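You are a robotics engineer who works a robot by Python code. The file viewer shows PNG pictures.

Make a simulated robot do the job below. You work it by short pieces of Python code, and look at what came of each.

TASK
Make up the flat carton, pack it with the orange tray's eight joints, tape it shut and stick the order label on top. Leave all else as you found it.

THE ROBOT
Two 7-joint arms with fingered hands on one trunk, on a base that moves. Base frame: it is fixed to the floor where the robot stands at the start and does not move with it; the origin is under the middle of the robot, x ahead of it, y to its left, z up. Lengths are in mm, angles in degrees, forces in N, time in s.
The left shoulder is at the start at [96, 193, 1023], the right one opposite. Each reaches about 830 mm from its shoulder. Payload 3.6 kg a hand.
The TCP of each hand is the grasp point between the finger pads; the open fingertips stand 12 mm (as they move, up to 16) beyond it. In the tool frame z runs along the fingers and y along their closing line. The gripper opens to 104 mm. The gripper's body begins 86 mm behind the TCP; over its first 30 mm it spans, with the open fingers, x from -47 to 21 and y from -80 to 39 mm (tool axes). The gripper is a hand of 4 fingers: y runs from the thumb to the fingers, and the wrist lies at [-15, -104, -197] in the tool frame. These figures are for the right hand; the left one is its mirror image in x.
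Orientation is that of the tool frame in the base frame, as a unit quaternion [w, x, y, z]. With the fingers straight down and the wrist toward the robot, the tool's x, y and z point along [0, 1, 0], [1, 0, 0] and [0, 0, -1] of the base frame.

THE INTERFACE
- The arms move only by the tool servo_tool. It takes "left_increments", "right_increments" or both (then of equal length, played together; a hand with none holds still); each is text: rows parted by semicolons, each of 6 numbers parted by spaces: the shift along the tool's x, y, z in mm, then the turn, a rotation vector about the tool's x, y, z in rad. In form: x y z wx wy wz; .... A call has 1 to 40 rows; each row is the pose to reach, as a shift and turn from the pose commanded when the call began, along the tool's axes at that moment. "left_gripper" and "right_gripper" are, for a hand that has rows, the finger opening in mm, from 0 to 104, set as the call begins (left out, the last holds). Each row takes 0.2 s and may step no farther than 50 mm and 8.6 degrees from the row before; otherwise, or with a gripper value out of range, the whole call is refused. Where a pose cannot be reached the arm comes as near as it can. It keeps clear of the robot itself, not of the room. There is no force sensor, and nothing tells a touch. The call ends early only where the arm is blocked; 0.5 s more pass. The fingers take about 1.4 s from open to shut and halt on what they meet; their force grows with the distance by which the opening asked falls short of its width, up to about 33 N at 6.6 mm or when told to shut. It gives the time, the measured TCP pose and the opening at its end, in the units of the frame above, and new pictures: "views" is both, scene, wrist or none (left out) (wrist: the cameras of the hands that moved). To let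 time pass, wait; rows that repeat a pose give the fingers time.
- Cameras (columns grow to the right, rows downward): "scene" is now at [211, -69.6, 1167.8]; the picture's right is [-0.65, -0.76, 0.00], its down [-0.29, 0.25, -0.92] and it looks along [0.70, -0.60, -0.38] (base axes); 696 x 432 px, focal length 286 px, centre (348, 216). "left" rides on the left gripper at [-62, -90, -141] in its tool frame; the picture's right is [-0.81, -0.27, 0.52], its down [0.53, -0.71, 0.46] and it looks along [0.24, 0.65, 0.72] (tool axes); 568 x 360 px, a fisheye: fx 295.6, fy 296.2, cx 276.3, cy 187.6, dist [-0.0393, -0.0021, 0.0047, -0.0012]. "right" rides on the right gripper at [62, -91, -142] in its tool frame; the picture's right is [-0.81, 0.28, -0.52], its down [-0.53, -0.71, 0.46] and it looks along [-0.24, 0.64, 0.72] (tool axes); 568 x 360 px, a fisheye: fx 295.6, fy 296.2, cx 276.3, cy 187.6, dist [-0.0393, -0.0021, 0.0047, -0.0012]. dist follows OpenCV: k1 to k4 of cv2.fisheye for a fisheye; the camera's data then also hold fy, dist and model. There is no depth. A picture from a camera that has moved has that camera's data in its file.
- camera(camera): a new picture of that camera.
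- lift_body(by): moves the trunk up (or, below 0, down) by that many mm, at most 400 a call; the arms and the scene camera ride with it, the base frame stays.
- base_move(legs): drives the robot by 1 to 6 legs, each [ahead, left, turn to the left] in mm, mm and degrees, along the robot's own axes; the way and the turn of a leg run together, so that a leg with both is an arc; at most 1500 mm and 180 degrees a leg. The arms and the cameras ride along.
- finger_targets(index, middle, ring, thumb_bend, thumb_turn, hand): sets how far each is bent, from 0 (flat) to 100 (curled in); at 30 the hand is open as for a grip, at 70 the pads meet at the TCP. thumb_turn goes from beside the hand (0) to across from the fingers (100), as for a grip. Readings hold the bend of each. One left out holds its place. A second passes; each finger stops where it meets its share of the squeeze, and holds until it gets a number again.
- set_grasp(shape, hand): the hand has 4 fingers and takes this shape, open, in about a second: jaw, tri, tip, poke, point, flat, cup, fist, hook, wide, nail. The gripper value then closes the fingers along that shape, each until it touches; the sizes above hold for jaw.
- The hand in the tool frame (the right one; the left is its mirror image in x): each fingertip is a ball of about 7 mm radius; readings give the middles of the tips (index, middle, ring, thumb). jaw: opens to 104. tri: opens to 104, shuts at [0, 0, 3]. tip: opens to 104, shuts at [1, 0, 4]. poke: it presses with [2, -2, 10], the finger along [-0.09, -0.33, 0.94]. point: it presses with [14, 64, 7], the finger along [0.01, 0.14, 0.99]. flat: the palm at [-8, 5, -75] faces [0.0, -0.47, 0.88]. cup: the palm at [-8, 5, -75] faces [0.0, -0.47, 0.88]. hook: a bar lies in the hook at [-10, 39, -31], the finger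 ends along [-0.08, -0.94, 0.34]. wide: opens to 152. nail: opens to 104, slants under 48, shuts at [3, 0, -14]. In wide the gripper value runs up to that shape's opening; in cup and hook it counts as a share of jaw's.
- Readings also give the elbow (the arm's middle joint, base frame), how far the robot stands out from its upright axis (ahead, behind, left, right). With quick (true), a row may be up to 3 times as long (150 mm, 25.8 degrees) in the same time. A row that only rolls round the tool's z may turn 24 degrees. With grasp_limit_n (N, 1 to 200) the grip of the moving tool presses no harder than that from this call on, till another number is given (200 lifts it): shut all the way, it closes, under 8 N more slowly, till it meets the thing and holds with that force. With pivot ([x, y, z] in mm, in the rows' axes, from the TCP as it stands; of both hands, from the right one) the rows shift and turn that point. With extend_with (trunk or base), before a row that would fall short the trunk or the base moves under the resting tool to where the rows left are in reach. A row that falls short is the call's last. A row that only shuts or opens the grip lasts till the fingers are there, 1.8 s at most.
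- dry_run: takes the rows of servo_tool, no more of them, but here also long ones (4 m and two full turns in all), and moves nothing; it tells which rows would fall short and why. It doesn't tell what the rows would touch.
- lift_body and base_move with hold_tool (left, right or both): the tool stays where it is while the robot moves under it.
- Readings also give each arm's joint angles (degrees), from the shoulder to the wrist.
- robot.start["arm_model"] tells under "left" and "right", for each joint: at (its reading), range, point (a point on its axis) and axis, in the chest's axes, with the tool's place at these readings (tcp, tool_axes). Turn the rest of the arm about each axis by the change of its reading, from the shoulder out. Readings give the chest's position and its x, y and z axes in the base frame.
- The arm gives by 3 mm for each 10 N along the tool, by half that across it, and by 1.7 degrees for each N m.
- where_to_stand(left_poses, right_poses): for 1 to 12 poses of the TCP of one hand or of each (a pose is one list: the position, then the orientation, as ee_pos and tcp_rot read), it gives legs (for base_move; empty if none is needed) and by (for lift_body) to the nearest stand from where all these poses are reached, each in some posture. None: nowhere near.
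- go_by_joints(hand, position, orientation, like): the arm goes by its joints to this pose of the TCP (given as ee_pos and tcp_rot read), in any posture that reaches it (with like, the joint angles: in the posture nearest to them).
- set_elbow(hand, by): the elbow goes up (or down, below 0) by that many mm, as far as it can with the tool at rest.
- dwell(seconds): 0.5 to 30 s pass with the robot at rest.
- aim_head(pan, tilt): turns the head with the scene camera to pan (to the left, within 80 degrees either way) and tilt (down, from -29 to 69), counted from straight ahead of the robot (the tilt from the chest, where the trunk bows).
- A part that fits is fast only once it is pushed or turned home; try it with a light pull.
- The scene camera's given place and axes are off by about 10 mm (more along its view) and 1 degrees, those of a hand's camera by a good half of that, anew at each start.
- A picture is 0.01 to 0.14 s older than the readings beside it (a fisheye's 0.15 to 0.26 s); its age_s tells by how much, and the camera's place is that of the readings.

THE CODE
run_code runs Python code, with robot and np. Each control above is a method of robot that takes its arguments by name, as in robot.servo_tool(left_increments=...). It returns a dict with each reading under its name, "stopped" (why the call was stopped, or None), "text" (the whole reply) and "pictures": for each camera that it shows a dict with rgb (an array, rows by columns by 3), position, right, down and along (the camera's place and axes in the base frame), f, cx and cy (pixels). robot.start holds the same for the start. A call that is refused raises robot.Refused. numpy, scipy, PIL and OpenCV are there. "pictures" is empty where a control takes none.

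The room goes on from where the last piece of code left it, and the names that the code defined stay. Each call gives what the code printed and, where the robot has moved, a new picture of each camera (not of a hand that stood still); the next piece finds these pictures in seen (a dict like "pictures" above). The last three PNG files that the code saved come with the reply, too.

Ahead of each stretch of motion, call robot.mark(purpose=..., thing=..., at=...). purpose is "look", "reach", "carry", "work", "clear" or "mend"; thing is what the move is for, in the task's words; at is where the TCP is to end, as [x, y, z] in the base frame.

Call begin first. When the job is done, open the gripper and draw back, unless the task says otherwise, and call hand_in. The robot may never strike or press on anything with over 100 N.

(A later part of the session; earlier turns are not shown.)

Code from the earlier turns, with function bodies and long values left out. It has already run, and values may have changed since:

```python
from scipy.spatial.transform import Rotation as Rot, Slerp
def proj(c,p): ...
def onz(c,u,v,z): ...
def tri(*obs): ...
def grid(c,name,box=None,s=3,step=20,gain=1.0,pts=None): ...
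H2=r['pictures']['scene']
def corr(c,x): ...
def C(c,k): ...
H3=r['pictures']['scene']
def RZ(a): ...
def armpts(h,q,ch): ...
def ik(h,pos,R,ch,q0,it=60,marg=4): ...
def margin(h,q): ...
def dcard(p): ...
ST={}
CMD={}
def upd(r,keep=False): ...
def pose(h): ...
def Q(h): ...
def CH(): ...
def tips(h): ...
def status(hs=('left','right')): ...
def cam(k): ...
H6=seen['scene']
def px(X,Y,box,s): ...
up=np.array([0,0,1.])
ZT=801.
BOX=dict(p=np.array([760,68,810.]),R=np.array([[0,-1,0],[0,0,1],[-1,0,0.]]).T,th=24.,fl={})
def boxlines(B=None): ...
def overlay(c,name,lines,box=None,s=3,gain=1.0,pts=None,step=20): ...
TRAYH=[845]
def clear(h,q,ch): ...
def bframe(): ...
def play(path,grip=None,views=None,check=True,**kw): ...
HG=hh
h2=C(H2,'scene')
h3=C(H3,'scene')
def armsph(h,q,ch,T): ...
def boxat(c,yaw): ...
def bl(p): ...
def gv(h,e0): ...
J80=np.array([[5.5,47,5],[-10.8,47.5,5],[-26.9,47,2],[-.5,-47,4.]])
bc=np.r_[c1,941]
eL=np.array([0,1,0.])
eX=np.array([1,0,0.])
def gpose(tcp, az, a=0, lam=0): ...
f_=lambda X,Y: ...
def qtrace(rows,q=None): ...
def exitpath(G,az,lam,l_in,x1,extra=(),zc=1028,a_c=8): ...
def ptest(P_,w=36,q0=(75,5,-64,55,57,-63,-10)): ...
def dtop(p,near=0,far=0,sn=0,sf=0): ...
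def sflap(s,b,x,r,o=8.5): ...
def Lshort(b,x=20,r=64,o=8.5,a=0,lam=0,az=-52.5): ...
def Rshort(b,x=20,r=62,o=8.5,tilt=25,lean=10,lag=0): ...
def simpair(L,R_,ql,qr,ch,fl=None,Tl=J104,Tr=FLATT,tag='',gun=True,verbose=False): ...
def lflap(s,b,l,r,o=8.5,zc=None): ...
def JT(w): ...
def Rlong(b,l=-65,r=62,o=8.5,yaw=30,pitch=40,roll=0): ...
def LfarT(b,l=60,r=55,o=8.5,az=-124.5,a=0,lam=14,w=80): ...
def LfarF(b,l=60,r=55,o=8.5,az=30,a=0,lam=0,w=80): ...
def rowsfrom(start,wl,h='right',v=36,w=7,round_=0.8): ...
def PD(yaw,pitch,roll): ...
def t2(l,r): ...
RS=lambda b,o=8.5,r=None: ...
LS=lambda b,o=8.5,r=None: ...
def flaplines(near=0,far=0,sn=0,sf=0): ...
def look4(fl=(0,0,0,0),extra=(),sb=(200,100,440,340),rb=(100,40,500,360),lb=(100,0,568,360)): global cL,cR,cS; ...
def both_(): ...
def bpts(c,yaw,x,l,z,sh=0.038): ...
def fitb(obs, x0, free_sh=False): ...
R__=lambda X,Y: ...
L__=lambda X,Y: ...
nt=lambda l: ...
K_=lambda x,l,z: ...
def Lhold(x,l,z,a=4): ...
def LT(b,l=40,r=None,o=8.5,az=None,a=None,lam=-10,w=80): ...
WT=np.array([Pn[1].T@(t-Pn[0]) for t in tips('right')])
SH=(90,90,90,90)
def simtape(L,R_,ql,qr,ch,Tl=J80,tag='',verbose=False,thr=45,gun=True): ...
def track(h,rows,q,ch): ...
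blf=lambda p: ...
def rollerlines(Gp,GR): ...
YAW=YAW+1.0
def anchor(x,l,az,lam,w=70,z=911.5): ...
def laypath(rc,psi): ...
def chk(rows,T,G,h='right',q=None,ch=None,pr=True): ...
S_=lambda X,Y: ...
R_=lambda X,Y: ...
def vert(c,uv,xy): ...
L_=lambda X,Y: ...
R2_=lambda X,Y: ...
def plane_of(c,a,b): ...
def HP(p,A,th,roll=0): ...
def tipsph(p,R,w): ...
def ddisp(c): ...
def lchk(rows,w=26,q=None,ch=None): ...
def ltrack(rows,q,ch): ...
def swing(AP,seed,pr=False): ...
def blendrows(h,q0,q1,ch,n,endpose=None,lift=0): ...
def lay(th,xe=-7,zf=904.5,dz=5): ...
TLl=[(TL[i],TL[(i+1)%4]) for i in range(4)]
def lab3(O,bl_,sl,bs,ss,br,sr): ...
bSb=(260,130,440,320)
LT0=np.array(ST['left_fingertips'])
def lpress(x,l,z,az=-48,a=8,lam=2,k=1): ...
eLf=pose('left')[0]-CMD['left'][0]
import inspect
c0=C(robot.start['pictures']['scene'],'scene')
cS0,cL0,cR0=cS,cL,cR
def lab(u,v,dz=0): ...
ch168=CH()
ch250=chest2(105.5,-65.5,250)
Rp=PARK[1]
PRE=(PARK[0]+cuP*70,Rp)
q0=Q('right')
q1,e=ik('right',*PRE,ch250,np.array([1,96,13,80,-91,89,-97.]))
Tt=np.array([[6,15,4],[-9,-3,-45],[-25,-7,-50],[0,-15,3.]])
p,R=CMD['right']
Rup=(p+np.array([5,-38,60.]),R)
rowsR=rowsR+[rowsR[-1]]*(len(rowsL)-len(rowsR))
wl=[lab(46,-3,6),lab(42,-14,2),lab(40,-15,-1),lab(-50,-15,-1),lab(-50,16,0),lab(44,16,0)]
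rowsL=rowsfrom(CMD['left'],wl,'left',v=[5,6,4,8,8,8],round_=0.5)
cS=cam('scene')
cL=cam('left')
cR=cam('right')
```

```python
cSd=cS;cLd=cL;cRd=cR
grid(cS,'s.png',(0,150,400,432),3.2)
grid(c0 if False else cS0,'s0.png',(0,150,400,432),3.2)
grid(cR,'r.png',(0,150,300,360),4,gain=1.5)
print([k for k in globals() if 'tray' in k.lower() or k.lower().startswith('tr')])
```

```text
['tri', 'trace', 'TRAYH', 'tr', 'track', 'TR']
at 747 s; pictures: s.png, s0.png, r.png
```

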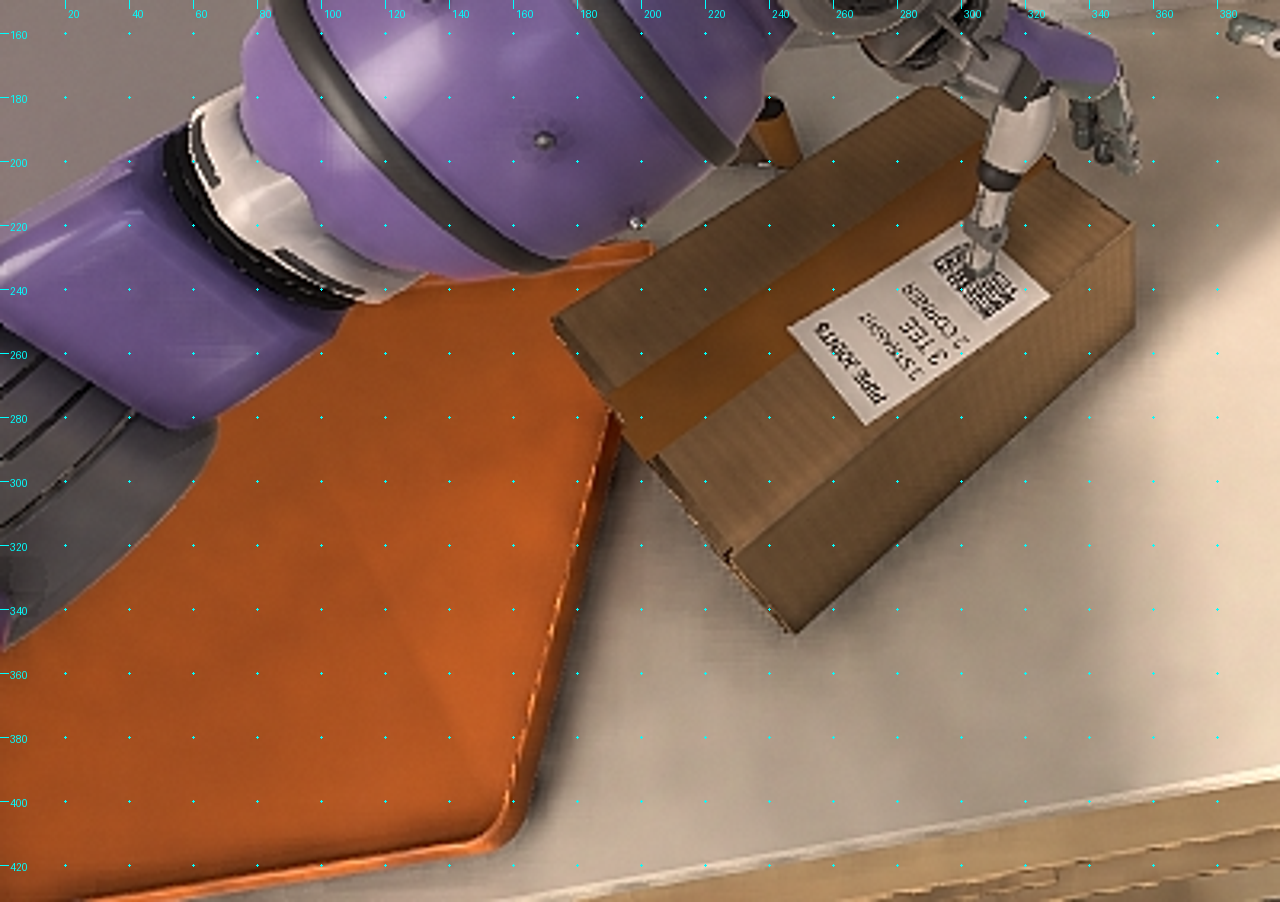

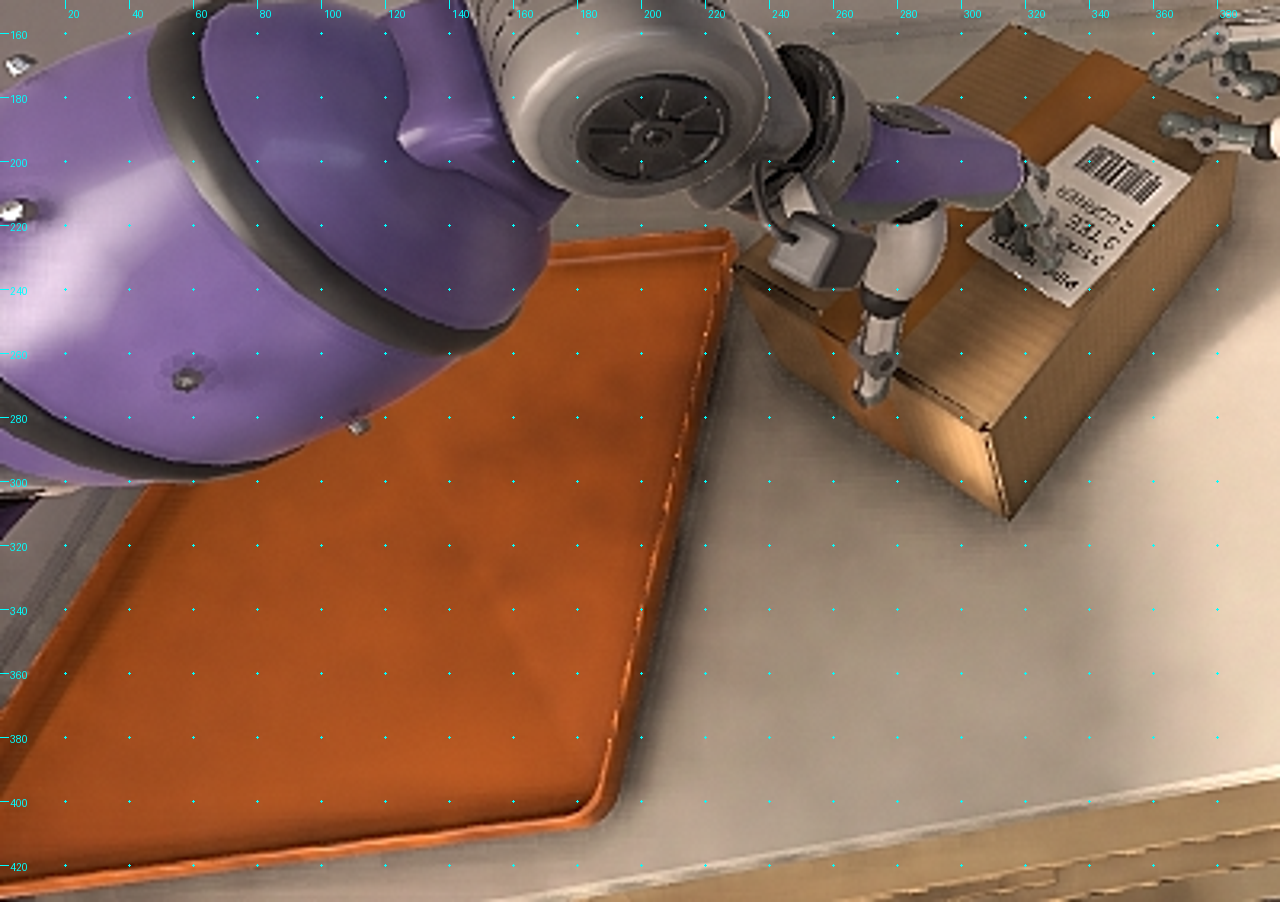

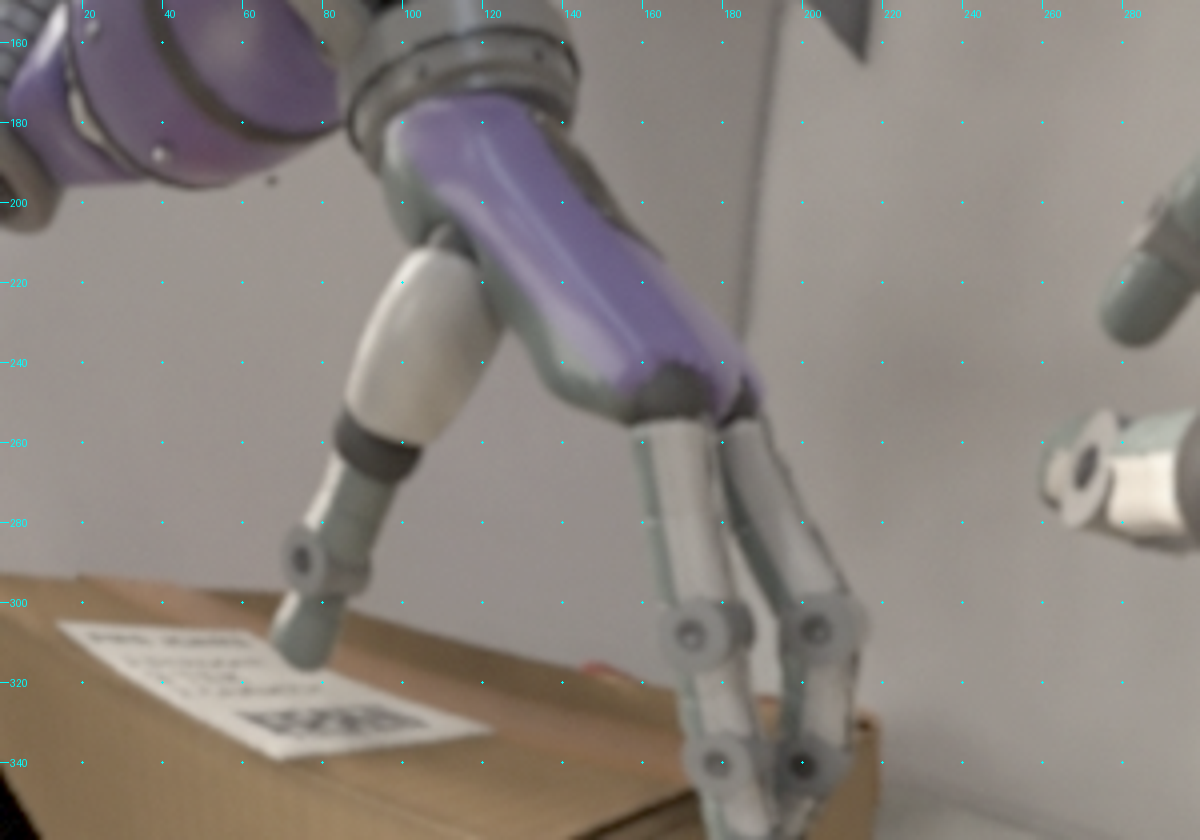

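```python
b=(0,150,400,432);s=3.2
print('TRAYH',TRAYH)
zt=TRAYH[0]
print('tray now', [np.round(onz(cS,*px(*u,b,s),zt),1) for u in((652,241),(612,415),(505,830),(470,848),(100,897),(570,247))])
print('tray before', [np.round(onz(cS0,*px(*u,b,s),zt),1) for u in((728,231),(690,415),(600,805),(565,820),(100,880),(570,243))])
K=[onz(cS,*px(*u,b,s),z) for u,z in(((552,319),903),((930,87),903),((1131,222),903),((729,562),903),((793,633),ZT),((1135,327),ZT))]
print([np.round(k,1) for k in K])
K0=[onz(cS0,*px(*u,b,s),z) for u,z in(((735,268),903),((1016,25),903),((988,432),903),((1009,521),ZT))]
print([np.round(k,1) for k in K0])
print(np.mean(K[:4],0),np.degrees(np.arctan2(*((K[0]-K[1])+(K[3]-K[2]))[[1,0]])),np.degrees(np.arctan2(eL[1],eL[0])),YAW)
LB=[onz(cS,*px(*u,b,s),906) for u in((787,327),(868,425),(1050,296))];print([np.round(k,1) for k in LB])
# the tray at the start
for n in ['H1','H2','H3','H4','H5','H6','H7','H8','H9','hh','HG','S0']:
    c=globals()[n];print(n,np.round(c['position']),np.round(c['along'],2),np.round(proj(c,[587,283,810])))
```

```text
TRAYH [845]
tray now [array([722.3, 166.6, 845. ]), array([593., 169., 845.]), array([396.6, 177.4, 845. ]), array([392.7, 190.2, 845. ]), array([402.6, 334.6, 845. ]), array([727.6, 219. , 845. ])]
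tray before [array([721.4, 118.2, 845. ]), array([584.4, 125.6, 845. ]), array([398.4, 139.7, 845. ]), array([395.5, 153.2, 845. ]), array([408.7, 338. , 845. ]), array([731.3, 219.8, 845. ])]
[array([620.1, 180.3, 903. ]), array([769.4, -26.3, 903. ]), array([ 626.4, -134.1,  903. ]), array([468.4,  74.2, 903. ]), array([470.9,  75.5, 801. ]), array([ 624.4, -135.4,  801. ])]
[array([636.6,  87.1, 903. ]), array([825.1, -89.8, 903. ]), array([509.1, -42.2, 903. ]), array([509.4, -41.1, 801. ])]
[621.1  23.5 903. ] 126.52132858844257 136.85596372098468 46.855963720984676
[array([588. ,  55.4, 906. ]), array([522.3,  13.8, 906. ]), array([581.1, -81.6, 906. ])]
H1 [ 230.   36. 1163.] [ 0.8  0.3 -0.4] [289. 293.]
H2 [ 127.  -32. 1392.] [ 0.7 -0.2 -0.7] [146. 297.]
H3 [ 102.    0. 1360.] [ 0.4  0.  -0.9] [230. 111.]
H4 [ 109.   81. 1427.] [ 0.6  0.7 -0.4] [447. 370.]
H5 [ 237.  -88. 1392.] [ 0.7 -0.2 -0.7] [128. 334.]
H6 [ 237.  -88. 1392.] [ 0.7 -0.2 -0.7] [128. 334.]
H7 [ 222. -113. 1386.] [ 0.5 -0.4 -0.8] [ 23. 440.]
H8 [ 293.  -72. 1279.] [ 0.7 -0.1 -0.8] [127. 301.]
H9 [ 292.  -72. 1278.] [ 0.7 -0.1 -0.7] [126. 300.]
hh [ 240.  -72. 1391.] [ 0.7 -0.1 -0.8] [165. 301.]
HG [ 240.  -72. 1391.] [ 0.7 -0.1 -0.8] [165. 301.]
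S0 [ 211.  -70. 1168.] [ 0.7 -0.6 -0.4] [-434.  688.]
at 747 s; pictures: none, as the robot has not moved
```

```python
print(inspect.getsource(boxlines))
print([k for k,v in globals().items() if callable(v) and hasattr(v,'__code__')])
print(BOX)
grid(H2,'a.png',(0,150,330,432),3.6);grid(H3,'b.png',(60,0,400,260),3.6)
```

```text
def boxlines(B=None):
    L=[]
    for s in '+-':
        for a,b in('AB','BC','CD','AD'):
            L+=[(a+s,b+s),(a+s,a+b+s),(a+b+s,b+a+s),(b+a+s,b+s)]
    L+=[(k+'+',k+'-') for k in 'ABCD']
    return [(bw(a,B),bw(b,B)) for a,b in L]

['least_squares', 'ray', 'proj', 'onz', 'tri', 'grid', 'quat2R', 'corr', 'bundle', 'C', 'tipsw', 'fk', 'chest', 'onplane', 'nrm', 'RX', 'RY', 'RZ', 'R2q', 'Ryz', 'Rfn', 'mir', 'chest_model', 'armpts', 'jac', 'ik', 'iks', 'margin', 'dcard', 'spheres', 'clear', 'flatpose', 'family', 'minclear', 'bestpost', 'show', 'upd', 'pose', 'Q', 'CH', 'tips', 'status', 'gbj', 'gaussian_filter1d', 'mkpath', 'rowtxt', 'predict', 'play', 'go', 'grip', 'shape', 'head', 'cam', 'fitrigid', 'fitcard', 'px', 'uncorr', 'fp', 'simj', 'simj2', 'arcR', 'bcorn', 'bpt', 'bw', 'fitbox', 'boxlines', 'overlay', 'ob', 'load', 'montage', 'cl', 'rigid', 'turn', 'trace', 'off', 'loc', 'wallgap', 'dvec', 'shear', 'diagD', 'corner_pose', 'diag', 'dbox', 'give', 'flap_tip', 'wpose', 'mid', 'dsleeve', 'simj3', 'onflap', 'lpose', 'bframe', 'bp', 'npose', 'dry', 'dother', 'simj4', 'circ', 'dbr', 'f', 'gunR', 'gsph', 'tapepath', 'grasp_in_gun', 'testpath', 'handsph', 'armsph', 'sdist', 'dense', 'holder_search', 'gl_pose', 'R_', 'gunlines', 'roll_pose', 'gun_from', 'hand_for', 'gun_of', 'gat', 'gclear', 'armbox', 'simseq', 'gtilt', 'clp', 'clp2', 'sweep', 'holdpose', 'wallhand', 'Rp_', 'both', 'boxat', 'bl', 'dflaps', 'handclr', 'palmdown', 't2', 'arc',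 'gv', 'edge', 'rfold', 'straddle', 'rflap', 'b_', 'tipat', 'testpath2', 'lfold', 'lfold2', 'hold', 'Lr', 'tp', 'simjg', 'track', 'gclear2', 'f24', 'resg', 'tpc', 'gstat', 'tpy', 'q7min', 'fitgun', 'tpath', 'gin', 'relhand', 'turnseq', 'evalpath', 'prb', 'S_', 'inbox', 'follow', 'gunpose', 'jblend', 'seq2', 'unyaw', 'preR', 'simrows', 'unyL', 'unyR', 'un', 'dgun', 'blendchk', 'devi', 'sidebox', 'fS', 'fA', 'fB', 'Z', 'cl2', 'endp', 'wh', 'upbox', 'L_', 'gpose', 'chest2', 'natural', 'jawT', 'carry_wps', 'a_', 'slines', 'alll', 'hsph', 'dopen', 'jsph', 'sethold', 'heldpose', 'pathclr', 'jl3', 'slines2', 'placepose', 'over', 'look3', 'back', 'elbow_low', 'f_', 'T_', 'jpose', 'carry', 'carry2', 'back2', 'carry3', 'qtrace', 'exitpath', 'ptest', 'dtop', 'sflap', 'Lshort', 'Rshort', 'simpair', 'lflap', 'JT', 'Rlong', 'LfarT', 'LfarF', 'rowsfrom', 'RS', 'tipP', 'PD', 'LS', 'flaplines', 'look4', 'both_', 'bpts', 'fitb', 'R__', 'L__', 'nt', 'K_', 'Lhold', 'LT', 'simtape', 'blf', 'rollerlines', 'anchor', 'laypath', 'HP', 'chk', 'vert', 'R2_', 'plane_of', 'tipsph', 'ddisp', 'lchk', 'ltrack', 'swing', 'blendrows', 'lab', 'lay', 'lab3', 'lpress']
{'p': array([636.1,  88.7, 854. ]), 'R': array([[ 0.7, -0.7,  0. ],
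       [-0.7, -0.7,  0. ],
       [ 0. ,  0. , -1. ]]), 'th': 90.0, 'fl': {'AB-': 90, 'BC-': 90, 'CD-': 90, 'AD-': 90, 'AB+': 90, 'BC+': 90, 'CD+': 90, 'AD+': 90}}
at 747 s; pictures: a.png, b.png
```

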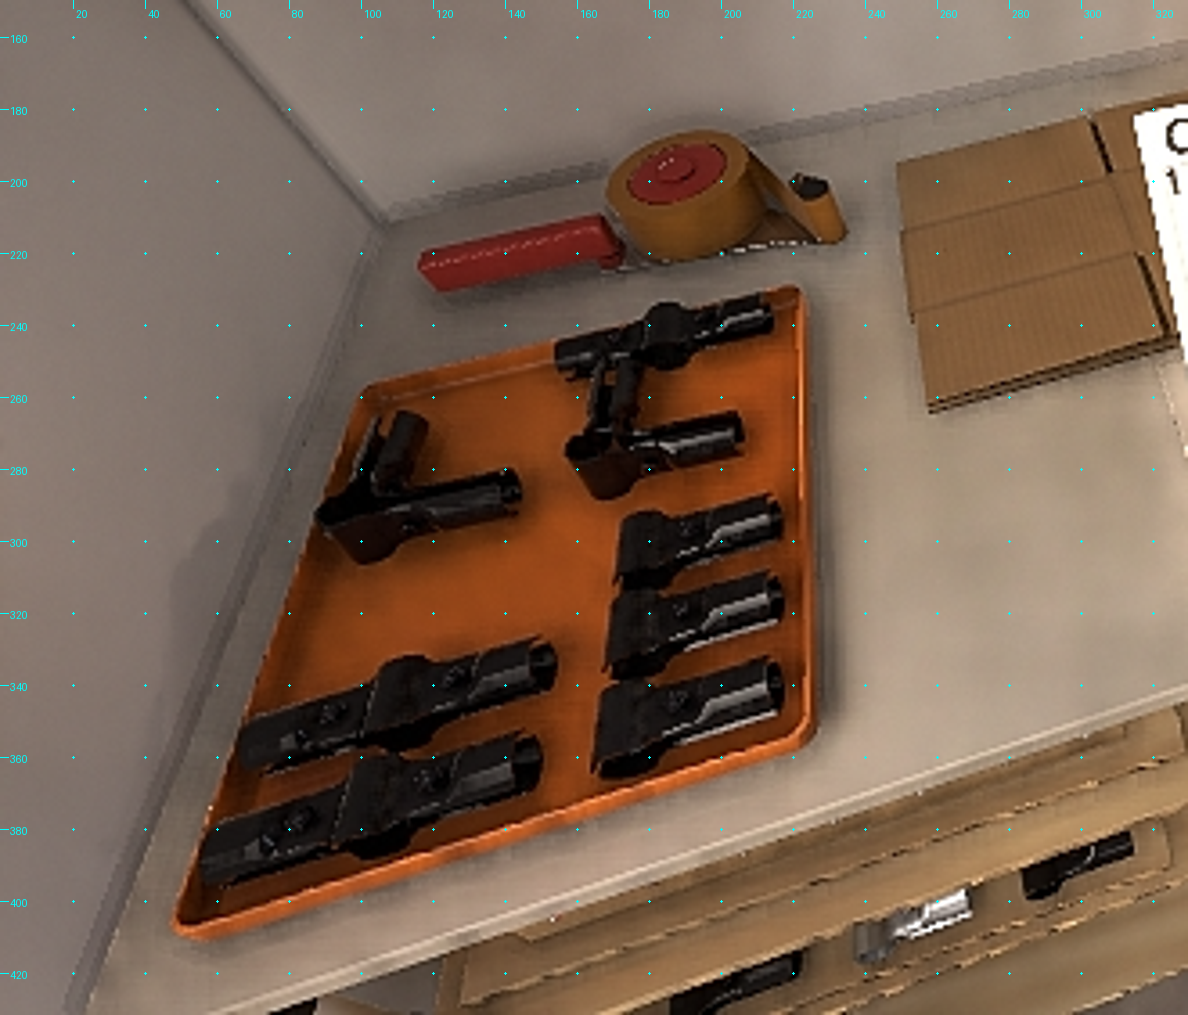

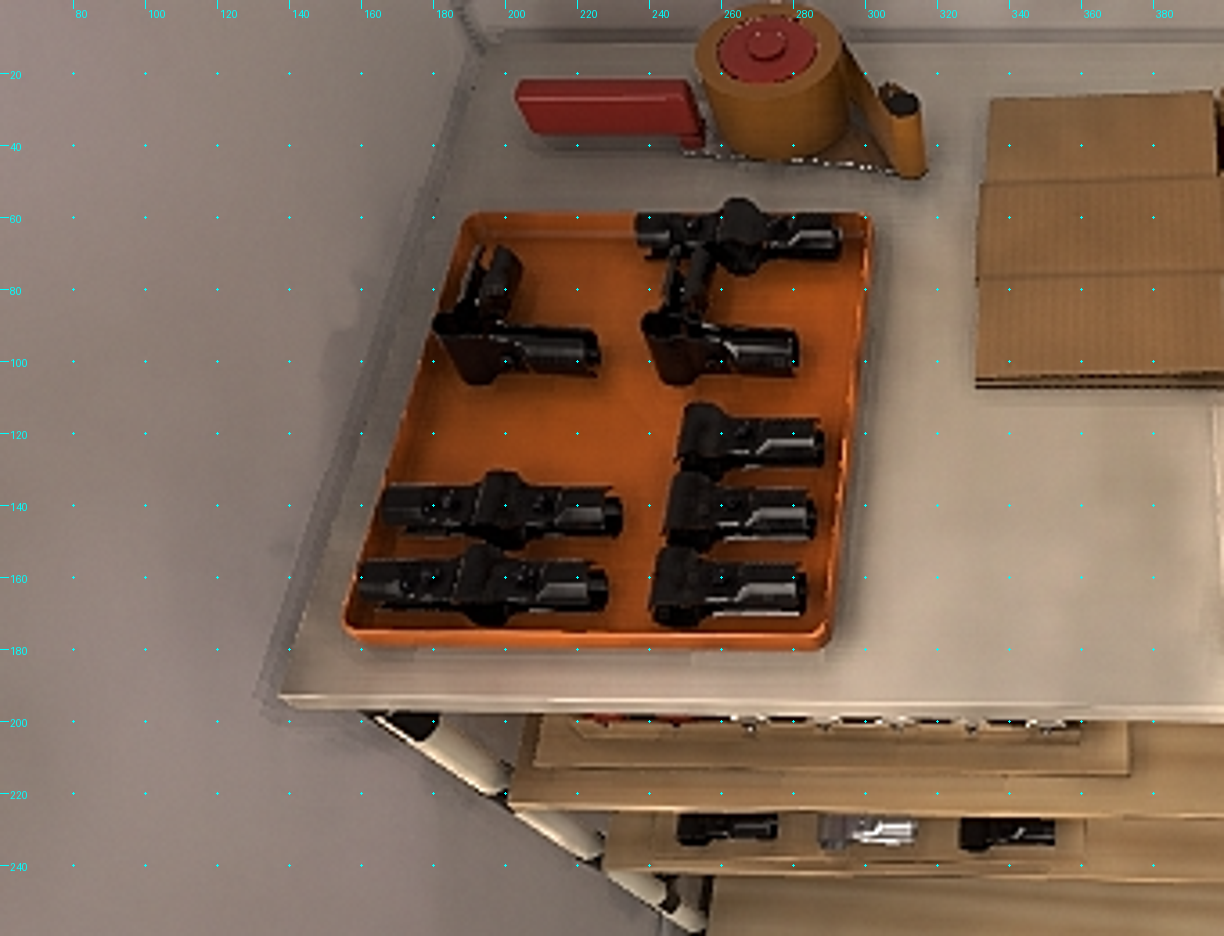

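```python
b2=(0,150,330,432);b3=(60,0,400,260)
T2_={'br':((805,283),(874,211)),'bl':((364,384),(467,211)),'fl':((170,934),(340,631)),'fr':((812,738),(827,637))}
TRAY0={}
for k,(u2,u3) in T2_.items():
    TRAY0[k],e=tri((H2,*px(*u2,b2,3.6)),(H3,*px(*u3,b3,3.6)));print(k,np.round(TRAY0[k],1),e,np.round(onz(H2,*px(*u2,b2,3.6),822),1),np.round(onz(H3,*px(*u3,b3,3.6),822),1))
zt=822
b=(0,150,400,432);s=3.2
print('tray now', [np.round(onz(cS,*px(*u,b,s),zt),1) for u in((652,241),(612,415),(505,830),(470,848),(100,897),(570,247))])
print('tray before', [np.round(onz(cS0,*px(*u,b,s),zt),1) for u in((728,231),(690,415),(600,805),(565,820),(100,880),(570,243))])
T0=[np.r_[(onz(H2,*px(*T2_[k][0],b2,3.6),822)+onz(H3,*px(*T2_[k][1],b3,3.6),822))/2] for k in('br','bl','fl','fr')]
TRL=[(T0[i],T0[(i+1)%4]) for i in range(4)]
print(np.mean(T0,0))
overlay(cS,'s.png',TRL,b,s);overlay(cS0,'s0.png',TRL,b,s)
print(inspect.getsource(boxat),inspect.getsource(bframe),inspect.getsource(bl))
```

```text
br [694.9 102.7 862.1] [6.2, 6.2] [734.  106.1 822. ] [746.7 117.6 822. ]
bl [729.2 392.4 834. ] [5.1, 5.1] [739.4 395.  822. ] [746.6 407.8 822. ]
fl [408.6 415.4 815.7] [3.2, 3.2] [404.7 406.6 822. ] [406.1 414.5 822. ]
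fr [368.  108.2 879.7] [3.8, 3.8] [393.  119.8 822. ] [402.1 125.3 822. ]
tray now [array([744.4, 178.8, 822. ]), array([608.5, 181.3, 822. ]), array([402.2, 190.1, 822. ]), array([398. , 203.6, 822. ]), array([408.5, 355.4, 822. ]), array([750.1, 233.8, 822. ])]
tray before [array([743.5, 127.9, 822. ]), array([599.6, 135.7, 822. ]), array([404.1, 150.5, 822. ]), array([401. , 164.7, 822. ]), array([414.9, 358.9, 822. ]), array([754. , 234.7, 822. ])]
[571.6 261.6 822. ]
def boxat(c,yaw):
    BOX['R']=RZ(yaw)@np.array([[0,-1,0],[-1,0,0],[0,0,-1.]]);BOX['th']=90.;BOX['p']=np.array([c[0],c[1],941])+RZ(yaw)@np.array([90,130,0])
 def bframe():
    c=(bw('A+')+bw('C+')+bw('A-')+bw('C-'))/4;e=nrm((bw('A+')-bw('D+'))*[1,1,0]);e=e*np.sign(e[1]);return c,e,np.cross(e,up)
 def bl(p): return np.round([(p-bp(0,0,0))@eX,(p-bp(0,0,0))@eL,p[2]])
at 747 s; pictures: s.png, s0.png
```

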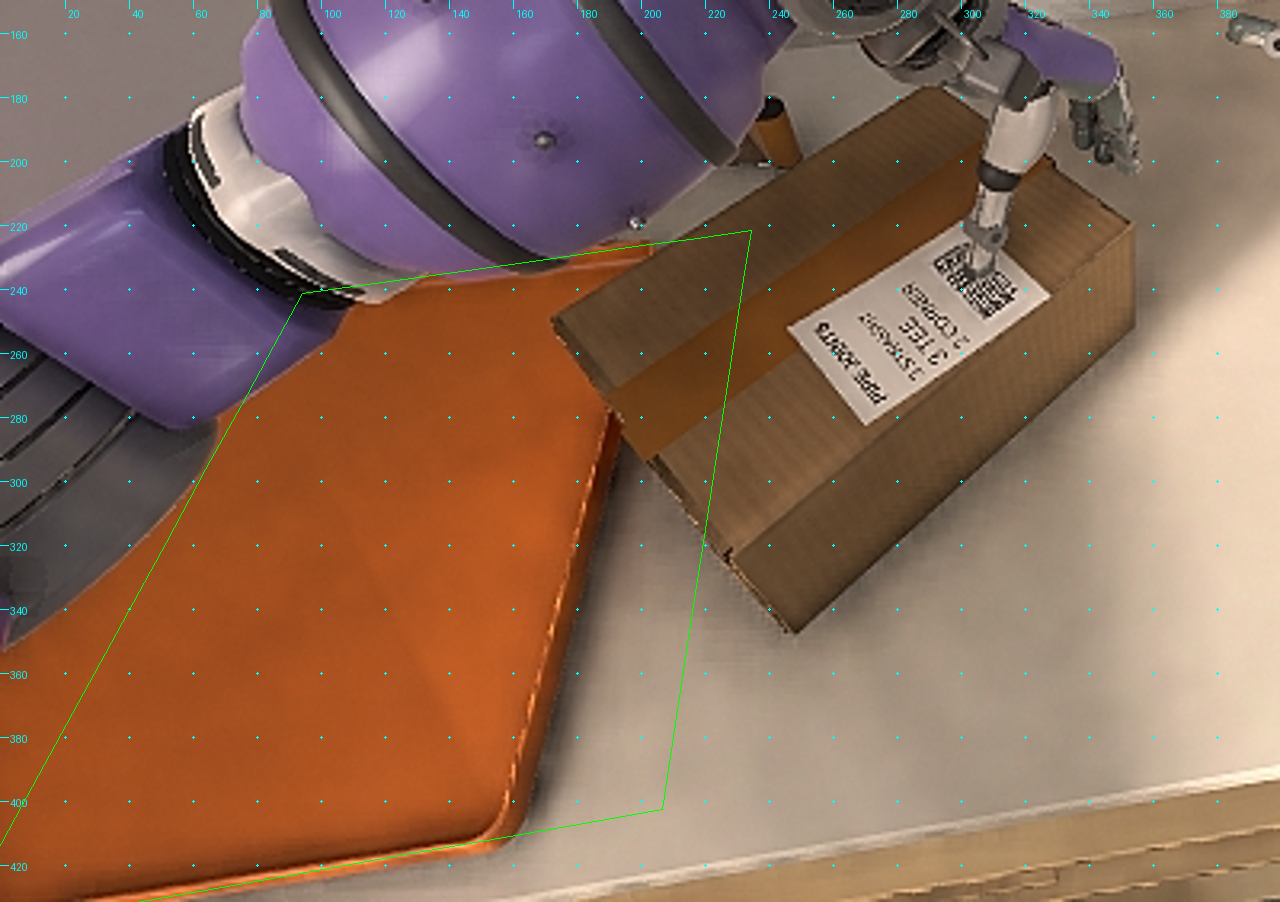

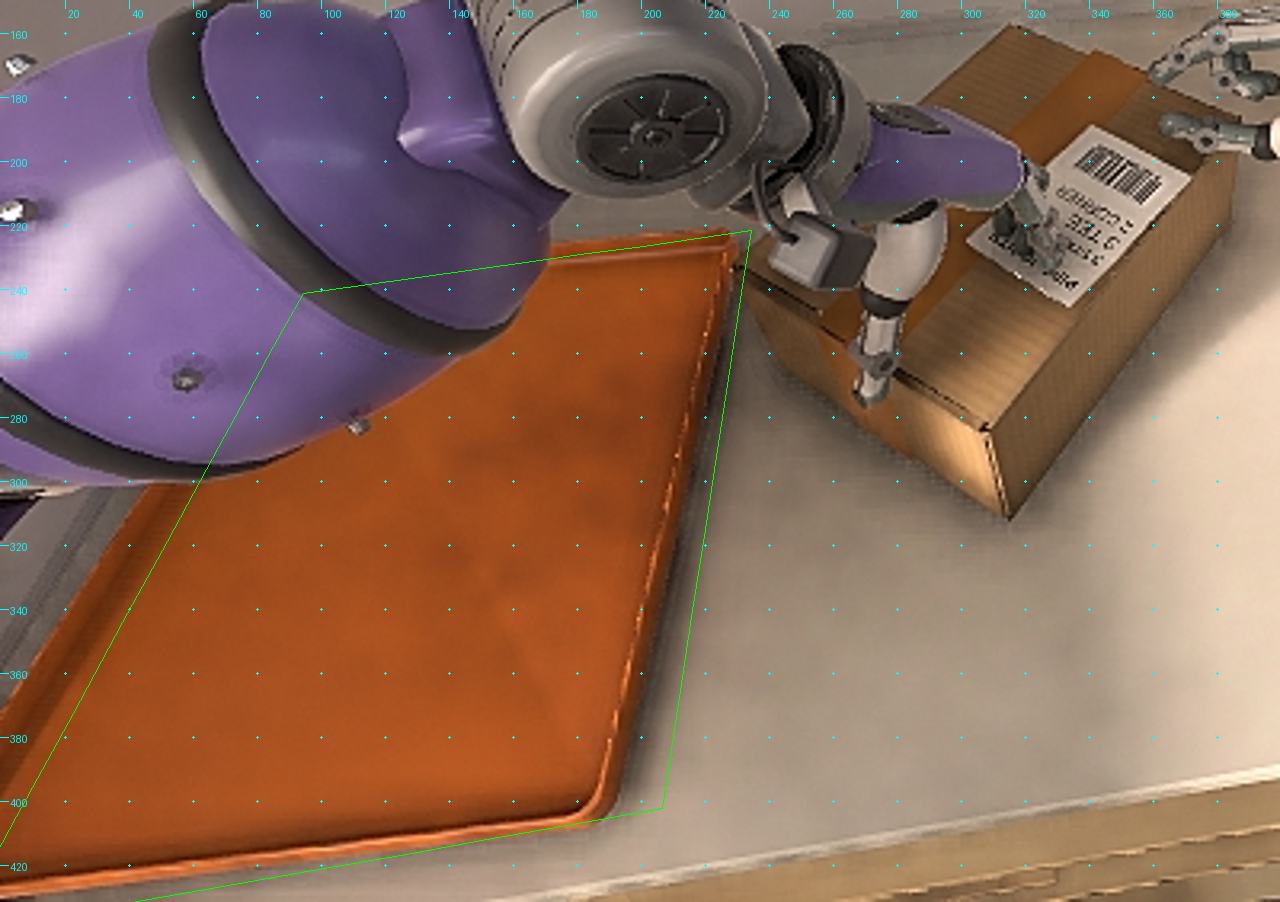

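```python
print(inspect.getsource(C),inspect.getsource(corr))
for n in ['H2','h2','H3','h3','H5','h5','H6','hh','HG']:
    c=globals()[n];print(n,np.round(c['position'],1),np.round(c['along'],3).tolist(),[k for k in c if k not in('rgb',)])
for nm,A,B in(('h',h2,h3),('C(H)',C(H2,'scene'),C(H3,'scene'))):
  print(nm)
  for k,(u2,u3) in T2_.items():
    P_,e=tri((A,*px(*u2,b2,3.6)),(B,*px(*u3,b3,3.6)));print(k,np.round(P_,1),e,np.round(onz(A,*px(*u2,b2,3.6),822),1),np.round(onz(B,*px(*u3,b3,3.6),822),1))
grid(H6,'a.png',(0,150,330,432),3.6);grid(HG,'b.png',(0,150,330,432),3.6)
```

```text
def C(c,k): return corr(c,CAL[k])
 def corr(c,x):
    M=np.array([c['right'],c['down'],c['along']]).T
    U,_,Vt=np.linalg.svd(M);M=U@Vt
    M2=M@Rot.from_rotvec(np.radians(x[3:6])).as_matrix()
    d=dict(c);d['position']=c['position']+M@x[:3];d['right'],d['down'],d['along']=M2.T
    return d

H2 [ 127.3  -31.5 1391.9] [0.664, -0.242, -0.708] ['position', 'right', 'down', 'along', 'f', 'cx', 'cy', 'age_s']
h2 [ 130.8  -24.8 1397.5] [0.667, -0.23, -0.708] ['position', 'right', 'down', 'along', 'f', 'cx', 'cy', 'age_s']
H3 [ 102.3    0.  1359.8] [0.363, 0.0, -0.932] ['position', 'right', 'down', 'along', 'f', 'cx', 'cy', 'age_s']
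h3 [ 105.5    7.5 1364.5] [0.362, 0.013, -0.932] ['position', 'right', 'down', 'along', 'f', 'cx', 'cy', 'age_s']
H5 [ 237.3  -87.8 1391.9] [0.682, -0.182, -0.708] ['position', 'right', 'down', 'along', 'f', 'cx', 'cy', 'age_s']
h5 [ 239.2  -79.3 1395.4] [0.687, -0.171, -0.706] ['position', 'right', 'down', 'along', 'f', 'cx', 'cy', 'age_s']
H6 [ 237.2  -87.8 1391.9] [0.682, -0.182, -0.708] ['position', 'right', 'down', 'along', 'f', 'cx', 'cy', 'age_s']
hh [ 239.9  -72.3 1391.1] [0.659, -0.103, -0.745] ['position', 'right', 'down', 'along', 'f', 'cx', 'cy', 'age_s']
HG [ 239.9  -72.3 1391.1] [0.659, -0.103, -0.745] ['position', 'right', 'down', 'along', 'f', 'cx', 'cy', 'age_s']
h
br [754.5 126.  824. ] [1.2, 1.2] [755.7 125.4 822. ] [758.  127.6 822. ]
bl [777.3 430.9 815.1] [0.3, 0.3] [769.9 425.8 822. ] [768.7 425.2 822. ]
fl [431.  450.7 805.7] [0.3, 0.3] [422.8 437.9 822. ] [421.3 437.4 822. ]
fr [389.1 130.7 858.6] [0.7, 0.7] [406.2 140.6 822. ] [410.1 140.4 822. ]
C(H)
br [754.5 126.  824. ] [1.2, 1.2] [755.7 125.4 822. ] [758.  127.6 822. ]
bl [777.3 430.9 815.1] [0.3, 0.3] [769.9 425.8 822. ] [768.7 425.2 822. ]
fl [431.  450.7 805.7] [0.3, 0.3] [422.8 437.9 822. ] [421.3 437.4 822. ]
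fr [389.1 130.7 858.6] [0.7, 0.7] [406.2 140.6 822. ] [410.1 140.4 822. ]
at 747 s; pictures: a.png, b.png
```

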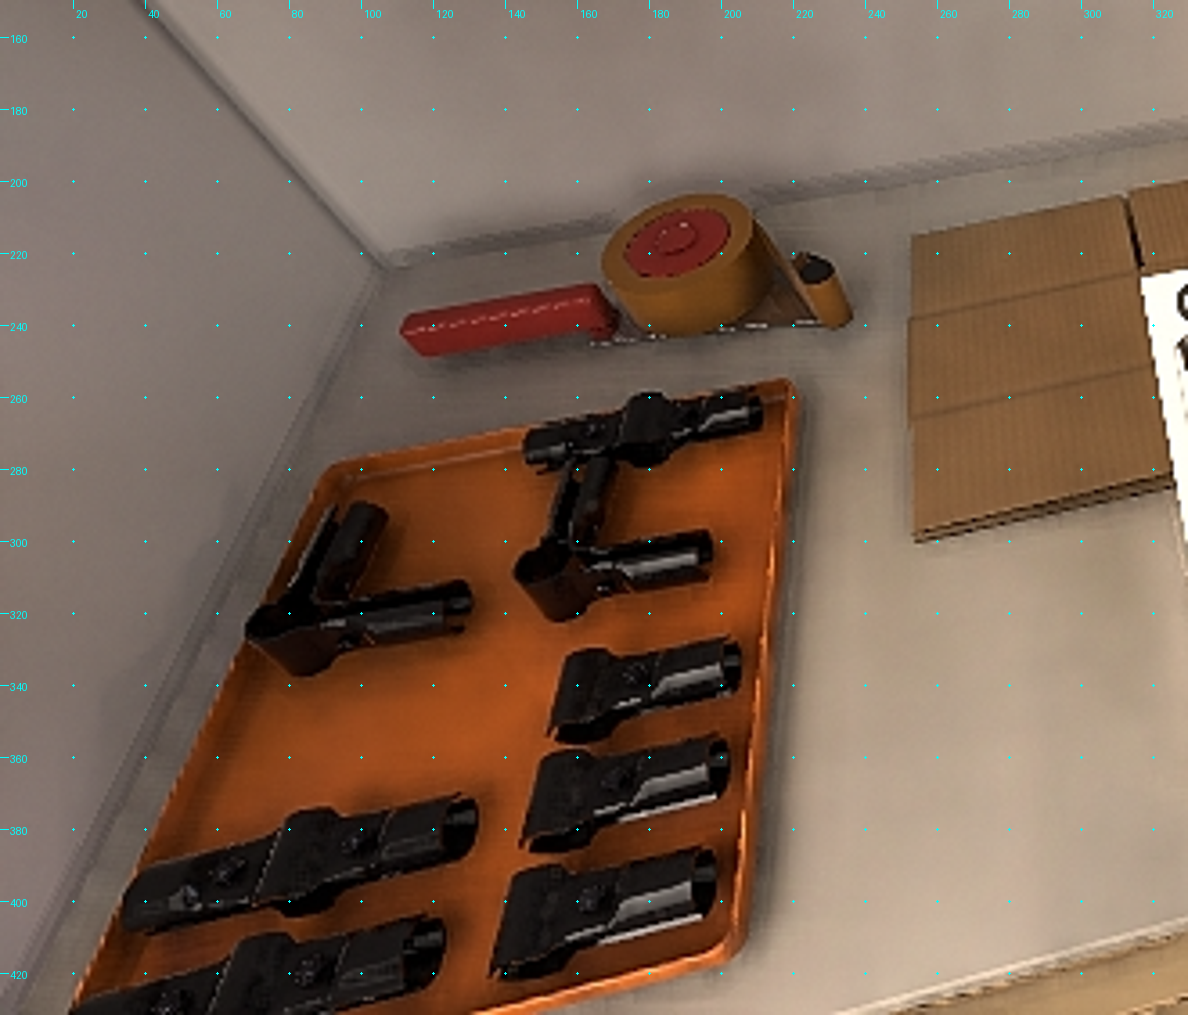

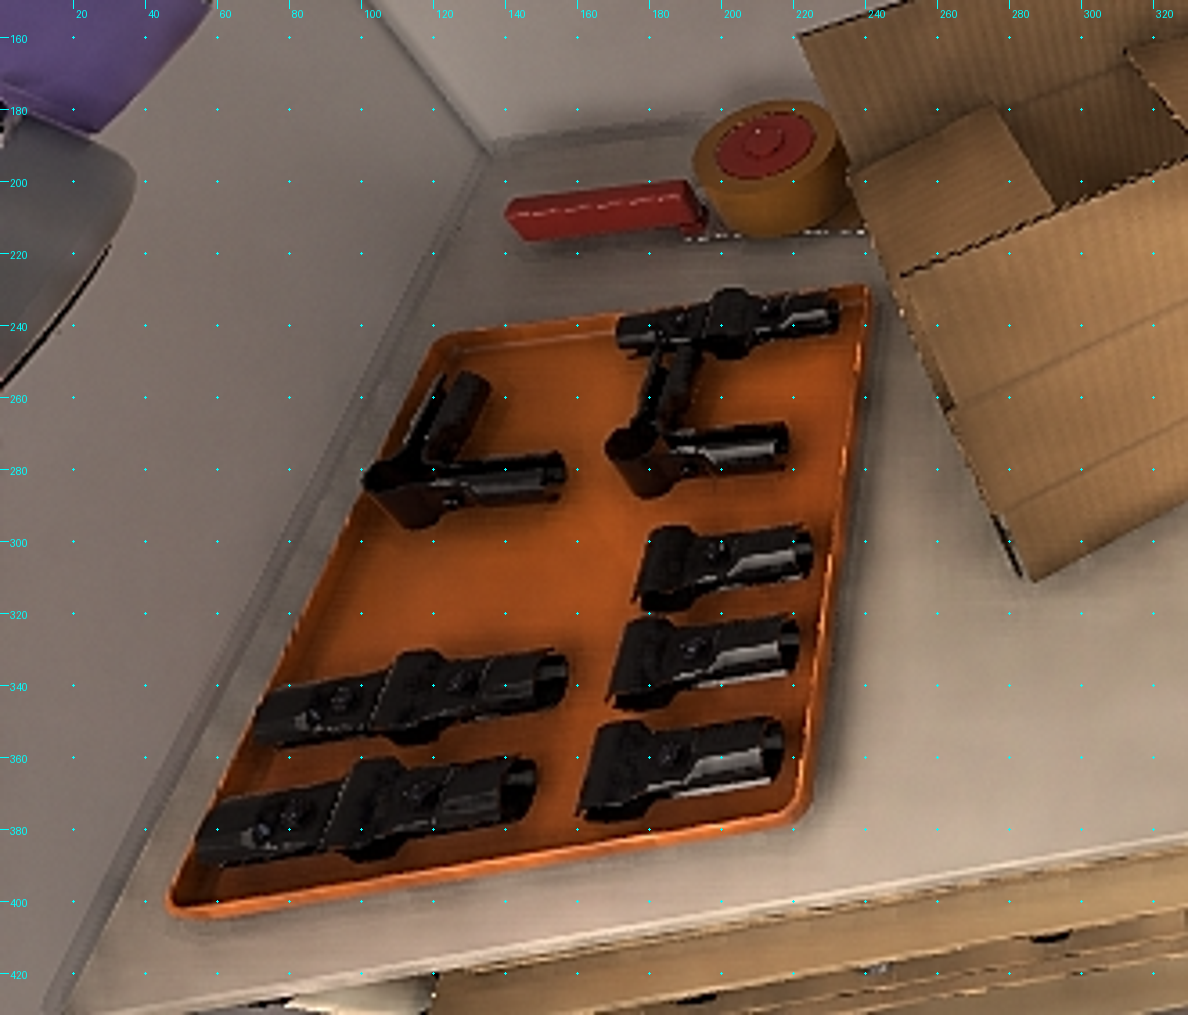

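```python
T0=[np.array(x,float) for x in((757,126,822),(769,425,822),(422,438,822),(408,140,822))]
TRL=[(T0[i],T0[(i+1)%4]) for i in range(4)]
def setbox(c,yaw):
    global bc,YAW,eL,eX
    bc=np.array([c[0],c[1],bc[2] if len(bc)>2 else 0.])[:len(bc)];YAW=yaw;eX=RZ(yaw)@np.array([1.,0,0]);eL=RZ(yaw)@np.array([0,1.,0])
    BOX['R']=RZ(yaw)@np.array([[0,-1,0],[-1,0,0],[0,0,-1.]]);BOX['p']=np.array([c[0],c[1],854.])+RZ(yaw)@np.array([90,130,0])
print(bc,BOX['p'],np.array([bc[0],bc[1],854.])+RZ(YAW)@np.array([90,130,0]))
setbox((621.8,22.8),36.5)
print([blf(k) for k in K],[blf(k) for k in LB])
print(LT0,eLf)
TRAYH[0]=826
Tl=LT0*np.array([-1,1,1])
for az in(-81,-70,-60):
    P1=lpress(-42,44,912,az=az,a=-11);print(az,[blf(P1[0]+eLf+P1[1]@t) for t in LT0])
    P2=(P1[0]-eL*85,P1[1])
    R3=gpose((0,0,0),az,6,2)[1];P3=(np.array([590,202,815])-R3@LT0[1]-eLf,R3);P4=(P3[0]+[9,-60,0],R3)
    start=(CMD['left'][0]+up*85,CMD['left'][1])
    qs,e=ik('left',*start,ch250,Q('left'))
    rows=rowsfrom(start,[(P1[0]+up*45,P1[1]),P1,P2,(P2[0]+up*40+eL*5,P2[1]),(P3[0]+up*110,R3),P3,P4],'left',v=25)
    q=qs
    for i,P_ in enumerate(rows):
        q,e=ik('left',*P_,ch250,q,it=25,marg=1)
        if i%3==0: print(i,np.round(P_[0]),np.round(q),round(margin('left',q)),round(e),np.round(armpts('left',q,ch250)[3]),{k:v for k,v in clear('left',q,ch250).items() if v[0]<60})
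```

```text
[669.4 -65.9 854. ] [636.1  88.7 854. ] [636.1  88.7 854. ]
[array([ 92.4, 127.6, 903. ]), array([  89.4, -127.3,  903. ]), array([ -89.6, -128.9,  903. ]), array([-92.7, 132.6, 903. ]), array([-89.9, 132.1, 801. ]), array([ -92. , -128.7,  801. ])] [array([ -7.8,  46.3, 906. ]), array([-85.3,  52. , 906. ]), array([-94.8, -59.8, 906. ])]
[[ -6.   57.5   3.3]
 [ 11.   58.9   3.5]
 [ 26.6  59.5   1. ]
 [ -0.9 -59.3   1.2]] [-1.1 -1.4  1.4]
-81 [array([-56.4,  53.1, 912.5]), array([-42.,  44., 912.]), array([-28.1,  36.7, 914. ]), array([  0.6, 153.1, 892.1])]
0 [ 632.  -87. 1000.] [ 86.  21. -74.  84.  68. -67.  11.] 44 0 [ 425.  217. 1185.] {}
3 [603. -29. 983.] [ 80.  36. -71.  94.  76. -60.  -6.] 50 0 [ 385.  288. 1167.] {}
6 [571.  35. 964.] [ 71.  48. -66.  98.  92. -54. -32.] 46 0 [ 333.  344. 1159.] {}
9 [544.  89. 937.] [ 63.  56. -61.  95. 108. -55. -60.] 49 0 [ 293.  371. 1153.] {'lwall': (56, 'fore')}
12 [565.  60. 903.] [ 63.  47. -63.  87. 106. -54. -63.] 57 0 [ 316.  341. 1131.] {}
15 [591.  26. 929.] [ 68.  42. -64.  84. 104. -56. -58.] 59 0 [ 345.  318. 1136.] {}
18 [585.  87. 941.] [ 70.  48. -64.  85. 105. -61. -59.] 54 0 [ 330.  344. 1155.] {}
21 [579. 160. 938.] [ 70.  54. -64.  83. 106. -67. -65.] 48 0 [ 313.  366. 1170.] {}
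24 [574. 234. 935.] [ 71.  58. -64.  78. 106. -72. -71.] 43 0 [ 300.  380. 1182.] {'lwall': (48, 'fore')}
27 [571. 259. 886.] [ 68.  56. -65.  70. 105. -70. -79.] 45 0 [ 302.  372. 1167.] {'lwall': (55, 'fore')}
30 [573. 246. 825.] [ 64.  49. -66.  61. 104. -65. -84.] 50 0 [ 314.  348. 1139.] {'tray': (56, 'palm')}
33 [580. 199. 824.] [ 65.  46. -68.  65. 101. -62. -77.] 53 0 [ 324.  336. 1133.] {'tray': (54, 'palm')}
-70 [array([-57.9,  50.2, 912.5]), array([-42.,  44., 912.]), array([-27. ,  39.4, 914. ]), array([-21. , 159.2, 892.1])]
0 [ 632.  -87. 1000.] [ 86.  22. -74.  84.  68. -67.  11.] 45 0 [ 425.  217. 1185.] {}
3 [599. -31. 983.] [ 79.  36. -71.  97.  72. -59.   2.] 47 0 [ 383.  291. 1167.] {}
6 [564.  31. 965.] [ 71.  51. -68. 105.  83. -49. -18.] 39 0 [ 324.  354. 1163.] {}
9 [533.  84. 938.] [ 62.  61. -65. 105. 100. -43. -45.] 39 0 [ 274.  388. 1164.] {'lwall': (41, 'fore')}
12 [555.  55. 903.] [ 61.  53. -67.  97.  98. -42. -46.] 47 0 [ 298.  360. 1139.] {}
15 [581.  21. 929.] [ 67.  47. -68.  94.  94. -45. -39.] 50 0 [ 328.  338. 1141.] {}
18 [575.  81. 941.] [ 68.  53. -66.  95.  98. -50. -43.] 49 0 [ 311.  363. 1161.] {}
21 [569. 155. 938.] [ 69.  59. -66.  92. 102. -57. -50.] 52 0 [ 292.  383. 1177.] {'lwall': (45, 'fore')}
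24 [563. 229. 935.] [ 69.  63. -65.  86. 104. -63. -58.] 52 0 [ 278.  395. 1190.] {'lwall': (33, 'fore')}
27 [561. 254. 886.] [ 66.  61. -66.  79. 104. -61. -65.] 54 0 [ 280.  389. 1175.] {'lwall': (40, 'fore')}
30 [563. 241. 825.] [ 62.  55. -68.  71. 104. -56. -70.] 59 0 [ 292.  368. 1145.] {'tray': (56, 'palm')}
33 [570. 194. 824.] [ 63.  51. -70.  74.  99. -53. -62.] 62 0 [ 305.  355. 1139.] {'tray': (54, 'palm')}
-60 [array([-58.7,  47.3, 912.5]), array([-42.,  44., 912.]), array([-26.4,  42.1, 914. ]), array([-41.3, 161.1, 892.1])]
0 [ 632.  -88. 1000.] [ 86.  22. -74.  84.  67. -67.  12.] 45 0 [ 425.  217. 1185.] {}
3 [596. -33. 983.] [ 79.  37. -72. 100.  67. -59.   8.] 44 0 [ 382.  293. 1167.] {}
6 [558.  27. 964.] [ 71.  52. -70. 110.  73. -47.  -3.] 34 0 [ 319.  359. 1165.] {}
9 [525.  78. 937.] [ 62.  64. -69. 112.  85. -34. -23.] 32 0 [ 263.  397. 1174.] {'lwall': (31, 'fore')}
12 [547.  49. 903.] [ 62.  56. -71. 105.  82. -33. -23.] 39 0 [ 288.  371. 1147.] {'lwall': (57, 'fore')}
15 [573.  15. 929.] [ 67.  50. -71. 103.  78. -38. -17.] 41 0 [ 318.  349. 1145.] {}
18 [567.  76. 941.] [ 68.  57. -70. 103.  87. -43. -24.] 41 0 [ 299.  375. 1168.] {'lwall': (53, 'fore')}
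21 [561. 149. 938.] [ 69.  63. -68. 100.  95. -48. -34.] 44 0 [ 278.  394. 1186.] {'lwall': (34, 'fore')}
24 [555. 223. 935.] [ 69.  67. -68.  94. 100. -55. -44.] 50 0 [ 262.  406. 1199.] {'lwall': (23, 'fore')}
27 [553. 249. 886.] [ 65.  65. -69.  86. 101. -52. -52.] 58 0 [ 264.  400. 1184.] {'lwall': (29, 'fore')}
30 [555. 235. 825.] [ 61.  59. -71.  79. 101. -47. -56.] 63 0 [ 277.  381. 1154.] {'lwall': (47, 'fore'), 'tray': (56, 'palm')}
33 [562. 189. 824.] [ 63.  55. -73.  82.  94. -45. -47.] 62 0 [ 293.  368. 1147.] {'tray': (54, 'palm')}
at 747 s; pictures: none, as the robot has not moved
```

```python
robot.mark(purpose='mend',thing='carton and orange tray',at=[float(x) for x in pose('left')[0]+up*82])
upd(robot.lift_body(by=82))
status()
print({k:v for k,v in ST.items() if 'lift' in k or 'trunk' in k or 'body' in k})
cS=cam('scene');cL=cam('left');cR=cam('right')
overlay(cS,'s.png',TRL+flaplines(*SH),(0,100,460,432),2.8);grid(cL,'l.png',(100,60,480,360),3);grid(cR,'r.png',(0,150,300,360),4,gain=1.5)
```

```text
left tcp [634.5 -93.2 998.2] err [0. 0. 0.] rot [0. 0. 0.] q [ 74.  15. -55.  83.  55. -79.   5.] el [412.5, 186.1, 1131.9] w 98.3 {}
right tcp [ 693.4 -210.9 1080.9] err [0. 0. 0.] rot [0. 0. 0.] q [ 52.  34. -32.  60. -17.  58.  95.] el [321.4, -419.8, 1074.9] w 17.0 {}
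t 748.2 base [105.5, -65.5, 0.1] chest [120.1, -62.8, 1282.3]
{'trunk travel left (down, up)': [-500.0, 37.0]}
at 748 s; pictures: scene, right, left, s.png, l.png, r.png
```

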